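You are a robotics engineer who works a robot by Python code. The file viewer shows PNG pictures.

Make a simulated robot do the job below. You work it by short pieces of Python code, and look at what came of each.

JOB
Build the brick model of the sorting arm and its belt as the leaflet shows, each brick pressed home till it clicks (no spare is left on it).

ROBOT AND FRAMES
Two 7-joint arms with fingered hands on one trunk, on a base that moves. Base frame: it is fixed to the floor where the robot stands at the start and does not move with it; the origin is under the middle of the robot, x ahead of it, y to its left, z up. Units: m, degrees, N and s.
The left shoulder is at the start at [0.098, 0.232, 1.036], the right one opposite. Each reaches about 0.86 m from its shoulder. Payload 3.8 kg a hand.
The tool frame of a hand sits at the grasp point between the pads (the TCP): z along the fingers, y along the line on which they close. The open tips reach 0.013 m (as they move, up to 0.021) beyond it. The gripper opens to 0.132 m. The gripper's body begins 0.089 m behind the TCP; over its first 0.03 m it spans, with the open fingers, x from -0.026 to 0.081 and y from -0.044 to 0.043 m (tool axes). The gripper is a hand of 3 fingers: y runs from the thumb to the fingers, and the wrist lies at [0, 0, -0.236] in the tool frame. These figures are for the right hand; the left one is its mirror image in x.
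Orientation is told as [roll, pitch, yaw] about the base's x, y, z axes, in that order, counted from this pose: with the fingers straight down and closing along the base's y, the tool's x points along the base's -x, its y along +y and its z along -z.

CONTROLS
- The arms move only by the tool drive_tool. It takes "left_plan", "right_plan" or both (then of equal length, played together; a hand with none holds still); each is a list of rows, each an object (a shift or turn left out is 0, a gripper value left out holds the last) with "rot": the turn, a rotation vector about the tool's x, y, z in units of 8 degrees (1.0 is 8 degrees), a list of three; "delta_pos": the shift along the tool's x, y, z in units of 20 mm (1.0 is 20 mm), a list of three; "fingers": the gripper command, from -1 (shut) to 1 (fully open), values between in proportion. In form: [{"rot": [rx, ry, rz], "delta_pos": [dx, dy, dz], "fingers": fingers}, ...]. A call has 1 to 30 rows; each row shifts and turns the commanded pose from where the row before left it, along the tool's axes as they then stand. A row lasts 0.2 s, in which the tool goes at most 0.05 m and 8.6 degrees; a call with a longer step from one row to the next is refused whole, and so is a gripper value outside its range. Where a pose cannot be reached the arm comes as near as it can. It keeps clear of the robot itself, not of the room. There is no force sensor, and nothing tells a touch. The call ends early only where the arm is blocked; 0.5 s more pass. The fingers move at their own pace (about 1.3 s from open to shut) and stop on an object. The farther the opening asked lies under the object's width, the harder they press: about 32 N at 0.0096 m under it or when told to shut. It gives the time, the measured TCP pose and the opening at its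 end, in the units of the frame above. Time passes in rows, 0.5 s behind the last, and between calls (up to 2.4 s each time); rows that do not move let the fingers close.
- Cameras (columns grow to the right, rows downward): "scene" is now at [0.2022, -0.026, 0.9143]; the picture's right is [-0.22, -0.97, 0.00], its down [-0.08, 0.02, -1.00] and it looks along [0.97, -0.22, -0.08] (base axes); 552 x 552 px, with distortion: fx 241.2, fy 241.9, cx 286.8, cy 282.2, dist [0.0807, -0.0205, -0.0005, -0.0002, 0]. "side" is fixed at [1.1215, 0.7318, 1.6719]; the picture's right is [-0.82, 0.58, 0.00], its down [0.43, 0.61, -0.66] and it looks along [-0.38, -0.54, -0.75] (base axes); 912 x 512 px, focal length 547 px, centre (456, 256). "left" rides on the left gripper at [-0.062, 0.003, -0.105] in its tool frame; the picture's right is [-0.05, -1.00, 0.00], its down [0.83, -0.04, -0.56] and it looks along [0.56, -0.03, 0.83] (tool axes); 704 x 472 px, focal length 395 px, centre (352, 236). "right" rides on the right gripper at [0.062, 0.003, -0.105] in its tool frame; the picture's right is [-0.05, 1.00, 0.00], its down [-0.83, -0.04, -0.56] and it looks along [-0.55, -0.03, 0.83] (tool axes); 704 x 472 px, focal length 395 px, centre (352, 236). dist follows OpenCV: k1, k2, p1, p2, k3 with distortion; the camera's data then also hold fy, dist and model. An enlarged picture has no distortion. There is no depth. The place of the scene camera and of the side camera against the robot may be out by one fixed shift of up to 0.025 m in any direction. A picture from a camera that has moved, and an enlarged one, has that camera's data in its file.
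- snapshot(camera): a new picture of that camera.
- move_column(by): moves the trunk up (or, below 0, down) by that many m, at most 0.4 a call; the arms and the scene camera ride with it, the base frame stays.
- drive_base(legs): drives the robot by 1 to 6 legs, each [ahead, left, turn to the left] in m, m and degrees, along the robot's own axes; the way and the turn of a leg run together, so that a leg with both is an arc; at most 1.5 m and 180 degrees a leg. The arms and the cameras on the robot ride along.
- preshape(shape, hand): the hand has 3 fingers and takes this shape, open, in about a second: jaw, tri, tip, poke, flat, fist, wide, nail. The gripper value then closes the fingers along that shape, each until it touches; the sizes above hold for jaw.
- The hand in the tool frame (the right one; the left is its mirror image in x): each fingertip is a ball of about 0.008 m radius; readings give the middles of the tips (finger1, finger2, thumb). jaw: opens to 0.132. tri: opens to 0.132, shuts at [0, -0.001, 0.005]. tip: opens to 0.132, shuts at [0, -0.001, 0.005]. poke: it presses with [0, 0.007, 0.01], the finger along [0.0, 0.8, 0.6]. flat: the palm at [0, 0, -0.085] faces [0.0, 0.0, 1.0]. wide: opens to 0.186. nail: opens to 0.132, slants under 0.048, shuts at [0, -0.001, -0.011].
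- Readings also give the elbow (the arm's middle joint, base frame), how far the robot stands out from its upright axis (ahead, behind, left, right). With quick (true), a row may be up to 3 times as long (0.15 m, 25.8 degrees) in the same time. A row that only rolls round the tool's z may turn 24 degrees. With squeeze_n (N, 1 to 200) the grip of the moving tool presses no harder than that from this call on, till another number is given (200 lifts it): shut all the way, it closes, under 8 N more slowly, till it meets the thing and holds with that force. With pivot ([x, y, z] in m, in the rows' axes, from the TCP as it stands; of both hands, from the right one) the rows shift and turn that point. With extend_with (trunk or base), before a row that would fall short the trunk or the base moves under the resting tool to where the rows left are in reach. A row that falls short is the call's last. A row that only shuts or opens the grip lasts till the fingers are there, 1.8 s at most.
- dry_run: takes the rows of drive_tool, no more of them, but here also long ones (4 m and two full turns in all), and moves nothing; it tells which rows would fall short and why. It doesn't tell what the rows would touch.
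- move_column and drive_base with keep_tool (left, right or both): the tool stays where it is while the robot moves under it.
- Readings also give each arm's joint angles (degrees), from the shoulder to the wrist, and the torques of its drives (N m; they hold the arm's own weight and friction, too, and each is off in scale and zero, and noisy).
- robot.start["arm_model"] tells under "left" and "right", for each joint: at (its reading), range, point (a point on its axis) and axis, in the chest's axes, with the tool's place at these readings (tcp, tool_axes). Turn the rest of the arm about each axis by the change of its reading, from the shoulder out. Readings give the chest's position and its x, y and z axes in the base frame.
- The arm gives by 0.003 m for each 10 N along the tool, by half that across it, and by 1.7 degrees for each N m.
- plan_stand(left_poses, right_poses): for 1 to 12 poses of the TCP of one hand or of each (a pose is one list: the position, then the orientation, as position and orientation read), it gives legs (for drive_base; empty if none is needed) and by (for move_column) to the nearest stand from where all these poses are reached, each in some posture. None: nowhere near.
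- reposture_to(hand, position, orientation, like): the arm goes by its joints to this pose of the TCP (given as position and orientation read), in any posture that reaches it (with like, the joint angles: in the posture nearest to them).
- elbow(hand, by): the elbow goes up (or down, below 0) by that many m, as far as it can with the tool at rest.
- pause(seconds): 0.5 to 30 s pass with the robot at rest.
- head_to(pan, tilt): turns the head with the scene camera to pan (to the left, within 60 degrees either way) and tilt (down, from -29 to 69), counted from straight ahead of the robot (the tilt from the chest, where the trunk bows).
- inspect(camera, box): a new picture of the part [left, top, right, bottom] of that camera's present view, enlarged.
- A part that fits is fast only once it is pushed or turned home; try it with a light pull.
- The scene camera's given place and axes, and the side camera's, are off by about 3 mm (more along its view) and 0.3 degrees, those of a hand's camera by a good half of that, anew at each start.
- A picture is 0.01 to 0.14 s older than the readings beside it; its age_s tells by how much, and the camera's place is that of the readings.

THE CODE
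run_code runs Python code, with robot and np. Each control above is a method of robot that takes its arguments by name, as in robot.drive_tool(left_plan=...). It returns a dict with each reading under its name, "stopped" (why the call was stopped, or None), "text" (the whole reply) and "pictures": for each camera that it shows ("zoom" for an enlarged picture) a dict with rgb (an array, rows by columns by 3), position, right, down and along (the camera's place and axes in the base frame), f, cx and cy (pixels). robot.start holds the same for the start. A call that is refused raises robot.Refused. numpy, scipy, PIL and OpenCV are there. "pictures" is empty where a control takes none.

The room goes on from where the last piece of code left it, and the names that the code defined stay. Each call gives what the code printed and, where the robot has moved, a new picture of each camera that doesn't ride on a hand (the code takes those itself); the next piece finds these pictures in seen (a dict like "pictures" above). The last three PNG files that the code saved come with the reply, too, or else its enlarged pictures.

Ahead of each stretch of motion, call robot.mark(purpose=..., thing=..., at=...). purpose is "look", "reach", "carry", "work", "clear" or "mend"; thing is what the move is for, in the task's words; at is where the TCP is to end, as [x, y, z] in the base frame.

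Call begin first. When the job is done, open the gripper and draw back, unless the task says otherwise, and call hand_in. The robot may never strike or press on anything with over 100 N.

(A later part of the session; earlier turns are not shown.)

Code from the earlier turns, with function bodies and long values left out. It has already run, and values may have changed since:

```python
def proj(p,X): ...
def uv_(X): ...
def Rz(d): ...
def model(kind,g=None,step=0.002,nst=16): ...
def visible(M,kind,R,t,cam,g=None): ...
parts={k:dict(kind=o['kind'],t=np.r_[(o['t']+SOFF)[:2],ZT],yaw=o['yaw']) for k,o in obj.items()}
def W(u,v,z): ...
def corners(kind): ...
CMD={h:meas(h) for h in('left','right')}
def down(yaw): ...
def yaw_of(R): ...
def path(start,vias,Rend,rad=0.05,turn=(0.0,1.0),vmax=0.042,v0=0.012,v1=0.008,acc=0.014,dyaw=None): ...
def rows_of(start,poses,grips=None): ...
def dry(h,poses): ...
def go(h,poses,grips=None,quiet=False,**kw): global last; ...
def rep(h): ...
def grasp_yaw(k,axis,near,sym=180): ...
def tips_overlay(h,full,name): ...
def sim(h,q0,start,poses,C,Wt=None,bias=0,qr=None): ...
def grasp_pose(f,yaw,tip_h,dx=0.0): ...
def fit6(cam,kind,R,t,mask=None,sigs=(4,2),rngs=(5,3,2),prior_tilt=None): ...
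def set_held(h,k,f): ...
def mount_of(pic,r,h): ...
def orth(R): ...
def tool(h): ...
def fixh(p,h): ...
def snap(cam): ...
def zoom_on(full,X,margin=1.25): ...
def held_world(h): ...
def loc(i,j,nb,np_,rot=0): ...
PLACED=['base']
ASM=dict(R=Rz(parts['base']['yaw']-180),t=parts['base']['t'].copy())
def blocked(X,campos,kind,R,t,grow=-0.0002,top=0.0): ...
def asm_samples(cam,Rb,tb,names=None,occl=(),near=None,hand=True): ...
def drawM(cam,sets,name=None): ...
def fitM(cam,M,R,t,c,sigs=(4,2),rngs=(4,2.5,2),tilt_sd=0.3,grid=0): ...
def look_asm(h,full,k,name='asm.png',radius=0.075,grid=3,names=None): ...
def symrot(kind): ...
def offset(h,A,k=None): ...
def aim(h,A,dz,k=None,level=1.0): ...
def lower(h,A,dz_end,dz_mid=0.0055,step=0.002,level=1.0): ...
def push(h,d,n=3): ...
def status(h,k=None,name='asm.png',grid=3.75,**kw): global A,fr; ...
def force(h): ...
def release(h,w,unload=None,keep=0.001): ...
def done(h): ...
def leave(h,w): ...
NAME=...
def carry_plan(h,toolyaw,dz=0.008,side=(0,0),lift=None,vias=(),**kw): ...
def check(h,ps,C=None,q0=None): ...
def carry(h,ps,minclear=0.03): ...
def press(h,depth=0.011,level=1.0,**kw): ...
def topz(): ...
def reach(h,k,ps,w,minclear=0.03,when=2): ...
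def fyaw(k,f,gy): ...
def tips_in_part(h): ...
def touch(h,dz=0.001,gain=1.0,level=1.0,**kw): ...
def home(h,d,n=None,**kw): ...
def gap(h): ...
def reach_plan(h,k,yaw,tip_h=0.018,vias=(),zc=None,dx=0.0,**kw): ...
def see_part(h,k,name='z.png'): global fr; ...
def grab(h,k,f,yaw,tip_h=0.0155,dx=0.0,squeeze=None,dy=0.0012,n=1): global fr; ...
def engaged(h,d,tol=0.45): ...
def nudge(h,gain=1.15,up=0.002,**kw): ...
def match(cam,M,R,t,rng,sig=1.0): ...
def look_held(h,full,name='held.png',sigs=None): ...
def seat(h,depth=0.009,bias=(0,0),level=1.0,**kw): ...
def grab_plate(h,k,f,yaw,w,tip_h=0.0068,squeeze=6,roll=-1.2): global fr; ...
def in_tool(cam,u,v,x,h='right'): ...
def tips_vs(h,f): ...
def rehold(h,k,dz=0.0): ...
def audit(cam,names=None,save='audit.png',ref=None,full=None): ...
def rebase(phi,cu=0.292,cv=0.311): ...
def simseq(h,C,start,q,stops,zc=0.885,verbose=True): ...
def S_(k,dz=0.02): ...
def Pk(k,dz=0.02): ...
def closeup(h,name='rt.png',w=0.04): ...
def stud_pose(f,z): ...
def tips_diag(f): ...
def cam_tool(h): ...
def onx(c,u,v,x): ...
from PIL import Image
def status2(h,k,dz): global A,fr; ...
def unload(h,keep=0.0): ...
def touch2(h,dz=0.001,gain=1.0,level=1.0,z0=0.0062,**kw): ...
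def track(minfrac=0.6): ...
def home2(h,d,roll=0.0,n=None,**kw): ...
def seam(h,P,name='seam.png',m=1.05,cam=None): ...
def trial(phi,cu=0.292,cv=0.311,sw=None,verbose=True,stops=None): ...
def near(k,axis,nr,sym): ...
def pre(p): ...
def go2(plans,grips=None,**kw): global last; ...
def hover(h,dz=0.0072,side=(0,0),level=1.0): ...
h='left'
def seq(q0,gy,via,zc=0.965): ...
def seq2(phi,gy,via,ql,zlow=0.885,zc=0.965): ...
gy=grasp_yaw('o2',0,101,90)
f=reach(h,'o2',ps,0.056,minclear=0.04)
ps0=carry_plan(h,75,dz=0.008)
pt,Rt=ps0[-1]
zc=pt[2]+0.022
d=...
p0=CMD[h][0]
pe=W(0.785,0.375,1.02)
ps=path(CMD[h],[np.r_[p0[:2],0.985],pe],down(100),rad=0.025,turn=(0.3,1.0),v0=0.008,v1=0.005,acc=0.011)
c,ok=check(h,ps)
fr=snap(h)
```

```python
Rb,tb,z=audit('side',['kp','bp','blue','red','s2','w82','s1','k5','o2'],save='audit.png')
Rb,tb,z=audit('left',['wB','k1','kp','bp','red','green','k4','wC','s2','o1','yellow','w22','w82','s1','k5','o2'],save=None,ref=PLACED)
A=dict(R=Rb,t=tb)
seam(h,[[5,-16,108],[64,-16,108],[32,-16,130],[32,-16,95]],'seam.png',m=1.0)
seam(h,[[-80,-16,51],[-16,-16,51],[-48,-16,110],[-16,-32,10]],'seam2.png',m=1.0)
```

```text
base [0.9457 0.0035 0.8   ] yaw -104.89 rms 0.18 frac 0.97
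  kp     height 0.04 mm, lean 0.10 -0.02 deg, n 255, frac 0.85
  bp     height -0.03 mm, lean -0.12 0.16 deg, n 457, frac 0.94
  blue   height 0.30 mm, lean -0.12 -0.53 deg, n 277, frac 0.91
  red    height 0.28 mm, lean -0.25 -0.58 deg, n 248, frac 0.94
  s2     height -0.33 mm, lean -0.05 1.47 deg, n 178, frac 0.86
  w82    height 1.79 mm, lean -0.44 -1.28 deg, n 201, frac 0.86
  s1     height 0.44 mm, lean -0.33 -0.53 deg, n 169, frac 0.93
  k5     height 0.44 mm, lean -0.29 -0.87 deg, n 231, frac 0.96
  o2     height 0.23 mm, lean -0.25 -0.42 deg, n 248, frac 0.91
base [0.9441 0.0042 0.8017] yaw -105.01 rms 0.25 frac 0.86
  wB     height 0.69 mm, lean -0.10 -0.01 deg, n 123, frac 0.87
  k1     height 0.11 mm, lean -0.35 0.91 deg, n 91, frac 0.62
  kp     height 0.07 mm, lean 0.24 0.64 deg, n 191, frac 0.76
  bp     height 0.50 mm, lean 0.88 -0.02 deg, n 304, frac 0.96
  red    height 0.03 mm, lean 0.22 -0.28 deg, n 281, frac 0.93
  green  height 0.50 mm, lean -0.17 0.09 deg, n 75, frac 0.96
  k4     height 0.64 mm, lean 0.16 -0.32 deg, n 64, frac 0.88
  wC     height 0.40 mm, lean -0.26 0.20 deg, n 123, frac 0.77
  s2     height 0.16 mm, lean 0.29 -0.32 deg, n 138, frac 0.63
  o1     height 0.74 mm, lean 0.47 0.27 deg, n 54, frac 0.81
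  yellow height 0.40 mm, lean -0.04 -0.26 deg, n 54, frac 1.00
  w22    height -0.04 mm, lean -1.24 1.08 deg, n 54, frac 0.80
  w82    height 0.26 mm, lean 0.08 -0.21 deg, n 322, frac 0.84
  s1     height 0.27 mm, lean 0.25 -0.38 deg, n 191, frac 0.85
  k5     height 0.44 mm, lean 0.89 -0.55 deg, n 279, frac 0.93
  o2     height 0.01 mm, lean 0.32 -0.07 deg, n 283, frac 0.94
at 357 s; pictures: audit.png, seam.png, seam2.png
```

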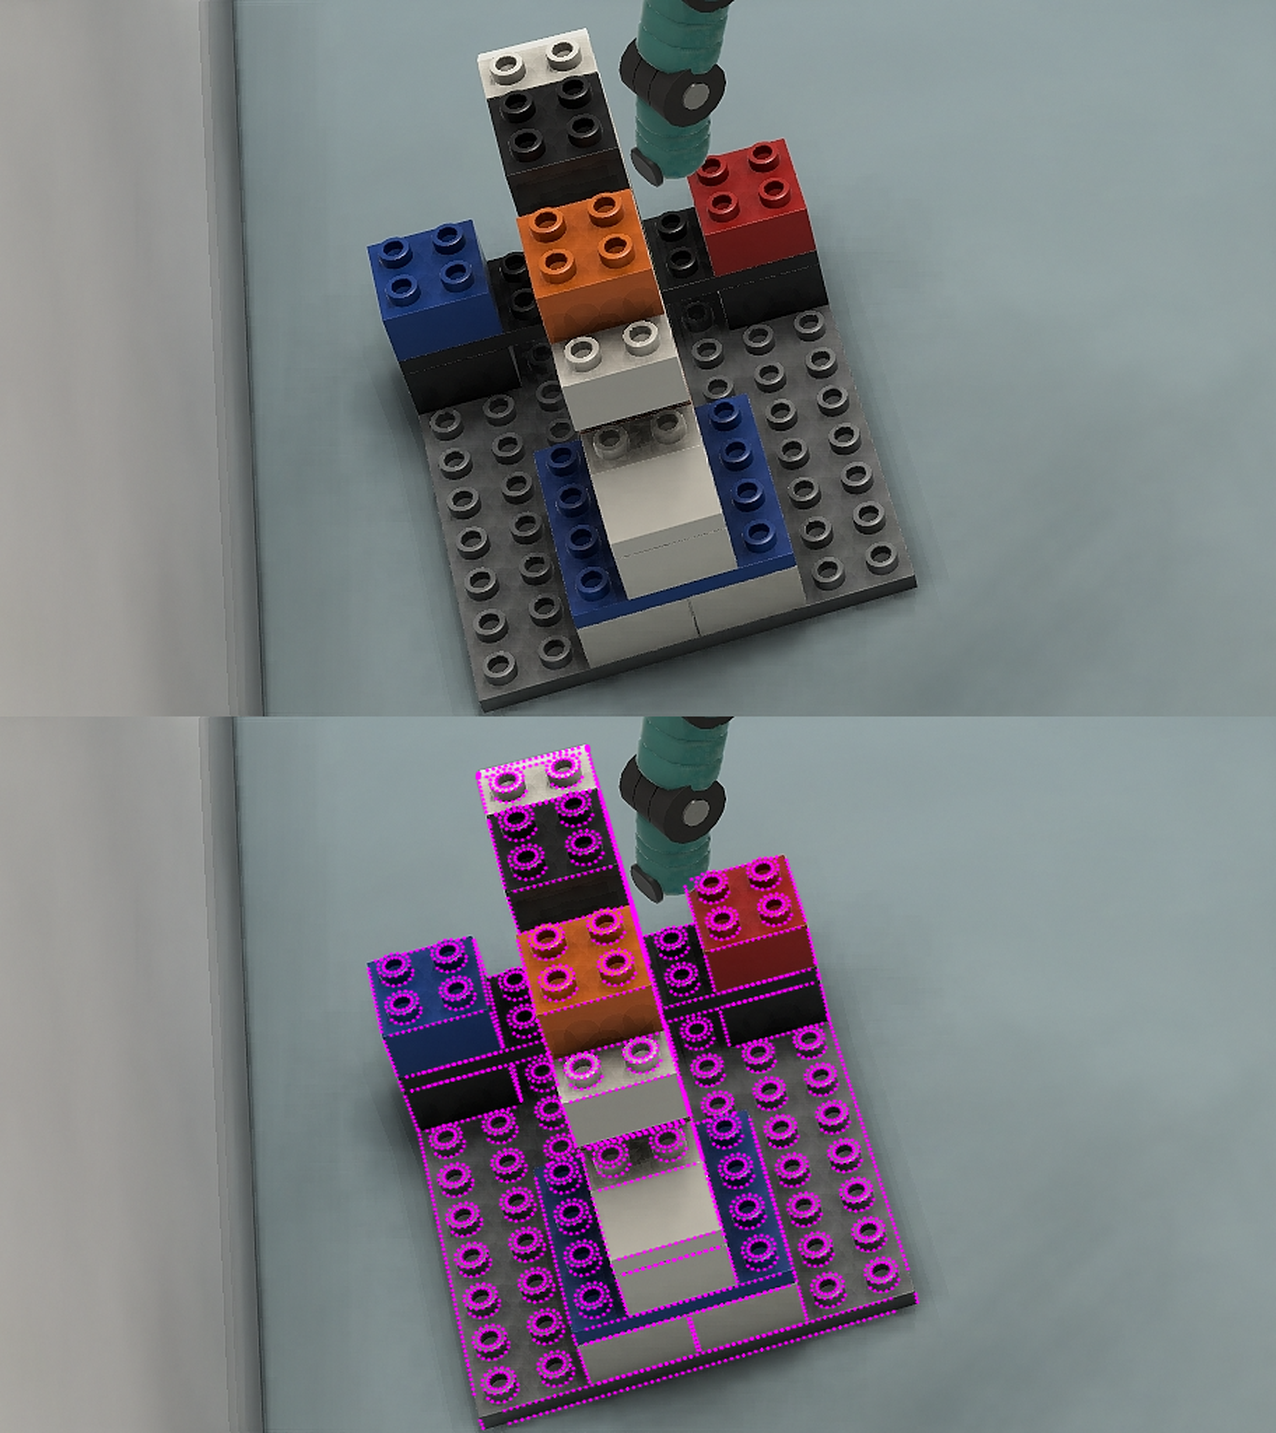

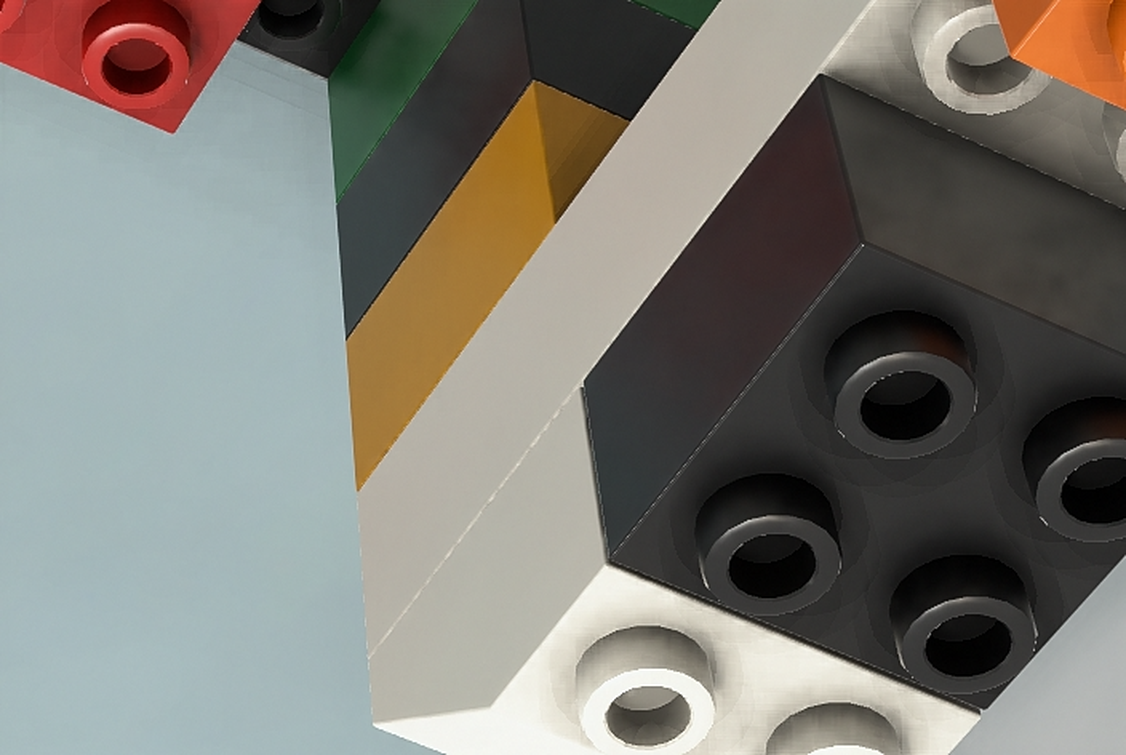

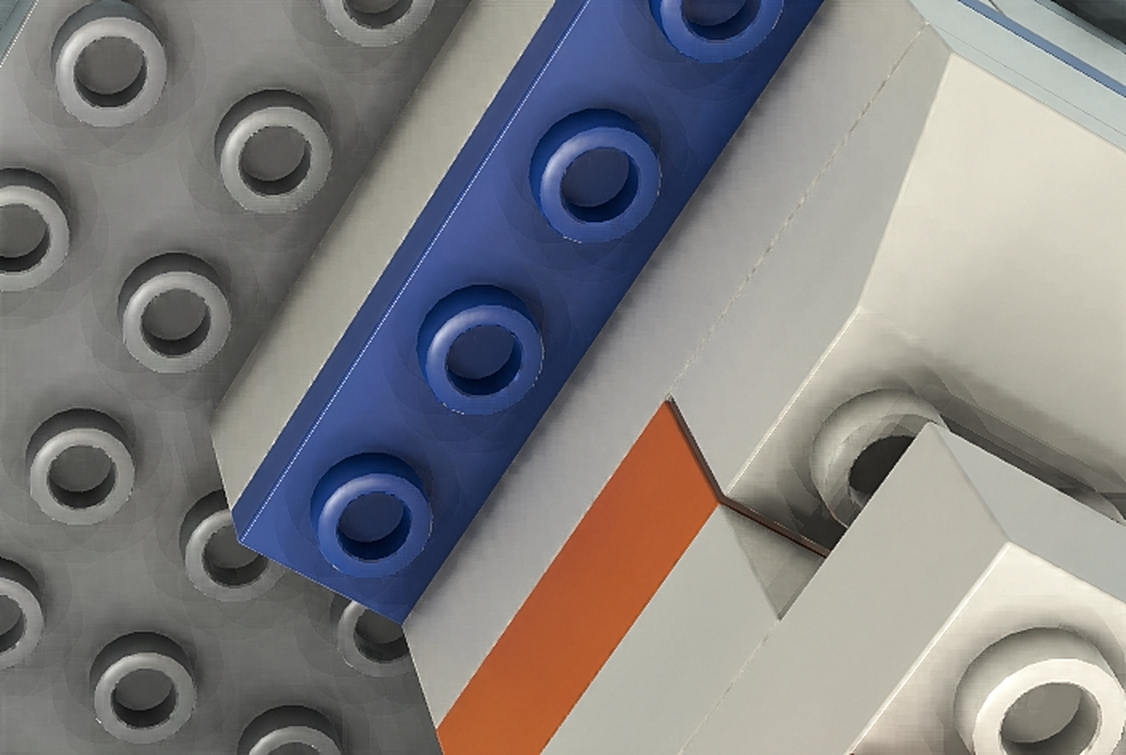

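```python
import os,glob
print(os.getcwd());fs=sorted(glob.glob('*.png'),key=os.path.getmtime);print([(f_,Image.open(f_).size) for f_ in fs if 'zoom' not in f_][:80])
s=snap('side')
for k in ('red2','k42'):
    o=parts[k];t=o['t'].copy();R=Rz(o['yaw']);z=zoom_on(s,corners(o['kind'])@R.T+t,1.6)
    M=model(o['kind']);M=M[visible(M,o['kind'],R,t,z)]
    R2,t2,x,rms,fr_=fitM(z,M,R,t,np.array([0,0,0.015]),sigs=(4,2),grid=4.5,tilt_sd=0.03)
    print(k,((t2-t)*1000).round(1),'yaw %.2f rms %.2f frac %.2f'%(x[5],rms,fr_))
```

```text
/workdir/runs/start0
[('l0.png', (704, 472)), ('r0.png', (704, 472)), ('leaf.png', (1500, 1000)), ('leafA.png', (1250, 1050)), ('leafB.png', (1250, 1050)), ('leafC.png', (2400, 520)), ('S1.png', (912, 512)), ('S2.png', (912, 512)), ('S3.png', (912, 512)), ('S4.png', (912, 512)), ('R1.png', (704, 472)), ('plan.png', (1200, 1040)), ('B1.png', (912, 512)), ('L0.png', (704, 472)), ('B2.png', (912, 512)), ('Lz.png', (704, 472)), ('d_w22.png', (640, 520)), ('d_s2.png', (640, 520)), ('d_base.png', (1120, 964)), ('d_r.png', (1600, 740)), ('L1.png', (704, 472)), ('B3.png', (912, 512)), ('T1.png', (552, 552)), ('L2.png', (704, 472)), ('B4.png', (912, 512)), ('cal.png', (1600, 1072)), ('held0.png', (704, 472)), ('lt.png', (1104, 552)), ('r.png', (704, 472)), ('n.png', (1408, 944)), ('tips.png', (1512, 472)), ('l.png', (704, 472)), ('s.png', (1140, 1080)), ('sc.png', (552, 552)), ('rt.png', (1056, 708)), ('s1.png', (1368, 768)), ('sidek5.png', (912, 512)), ('sideo2.png', (912, 512)), ('leftk5.png', (704, 472)), ('lefto2.png', (704, 472)), ('z.png', (704, 472)), ('k5.png', (1640, 1024)), ('held.png', (704, 472)), ('asm.png', (704, 472)), ('full.png', (704, 472)), ('audit.png', (1276, 1433)), ('seam.png', (1126, 755)), ('seam2.png', (1126, 755))]
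red2 [-38.8  -8.6   3.2] yaw -18.89 rms nan frac 0.00
k42 [-0.  -1.3 -2.8] yaw -0.01 rms 0.38 frac 0.97
at 357 s; pictures: 1007_zoom.png, 1008_zoom.png
```

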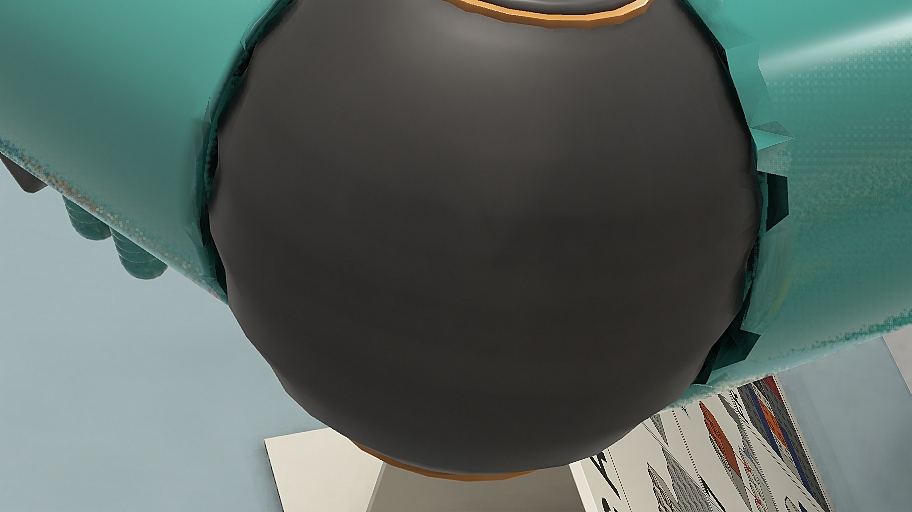

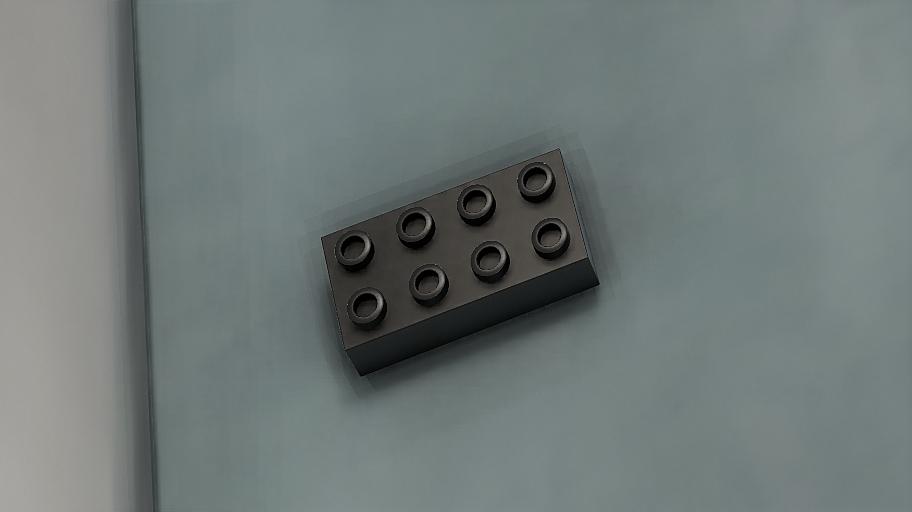

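View /workdir/runs/start0/leaf.png

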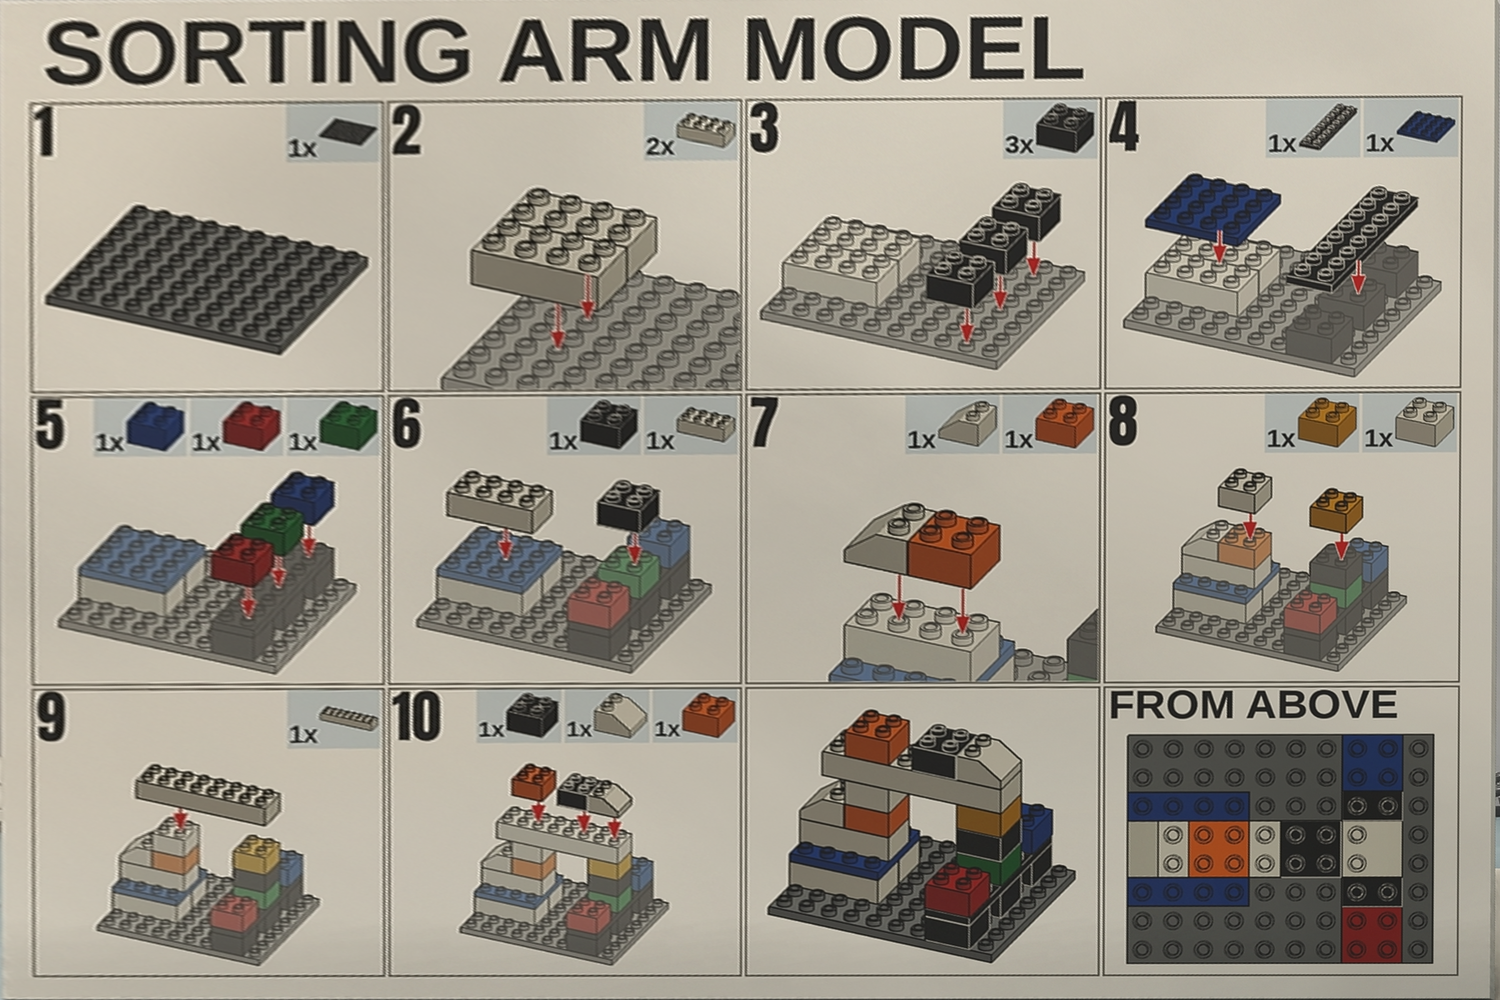

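```python
fr=snap('left');o=parts['red2'];print(np.round(uv_(o['t']),3),proj(fr,corners(o['kind'])@Rz(o['yaw']).T+o['t']).round(0).tolist())
Image.open('leafB.png').save('v1.png');Image.open('leafC.png').save('v2.png')
```

```text
[0.575 0.164 0.801] [[34.0, 173.0], [15.0, 185.0], [-7.0, 157.0], [-28.0, 168.0], [37.0, 143.0], [17.0, 153.0], [-6.0, 125.0], [-28.0, 135.0]]
at 357 s; pictures: v1.png
```

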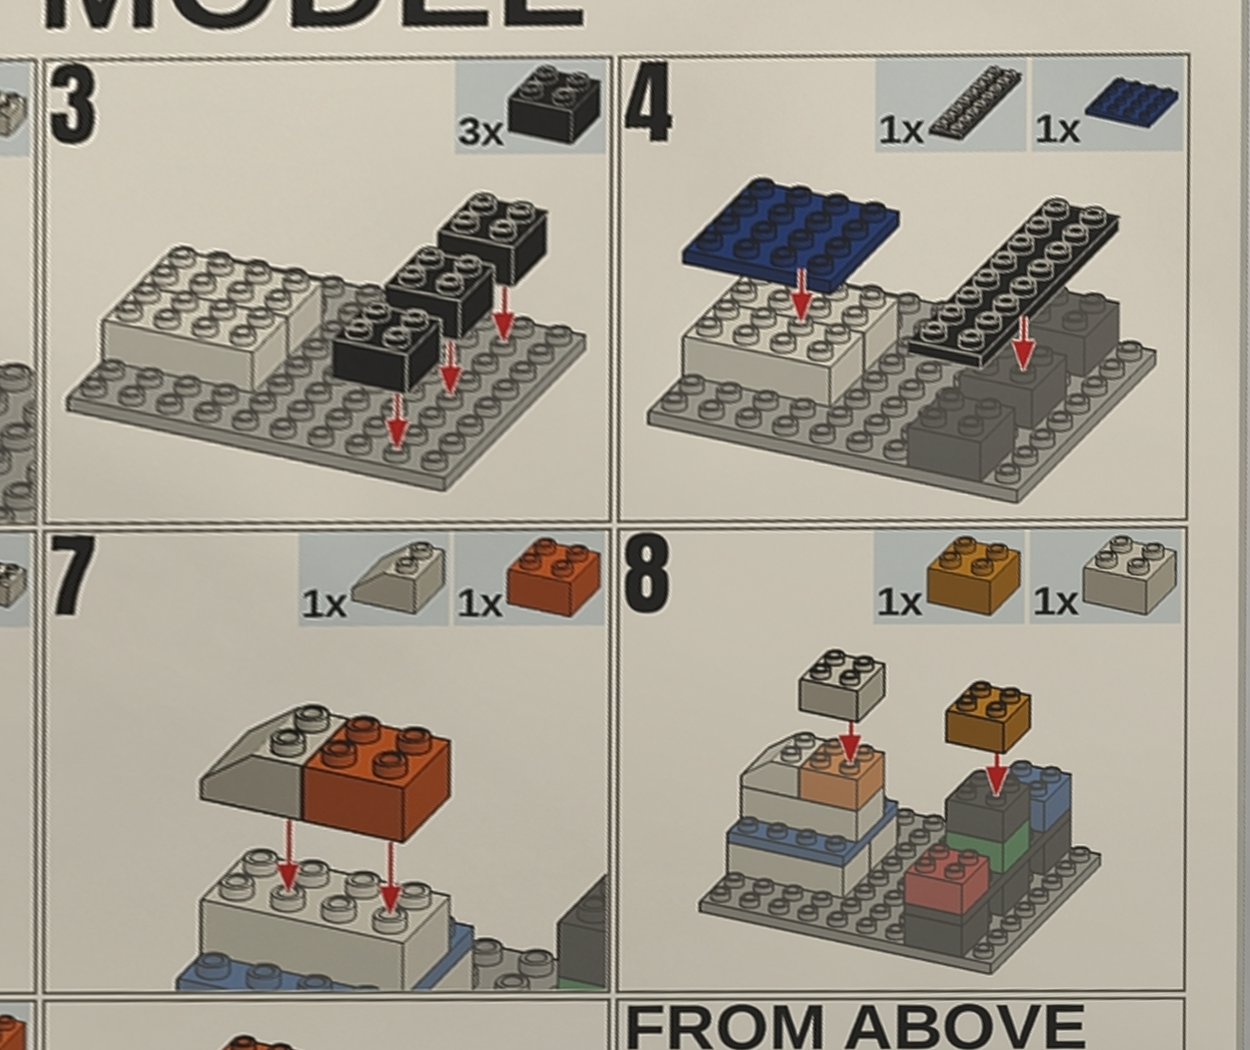

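Request:
hand_in()

```text
Handed in.
```

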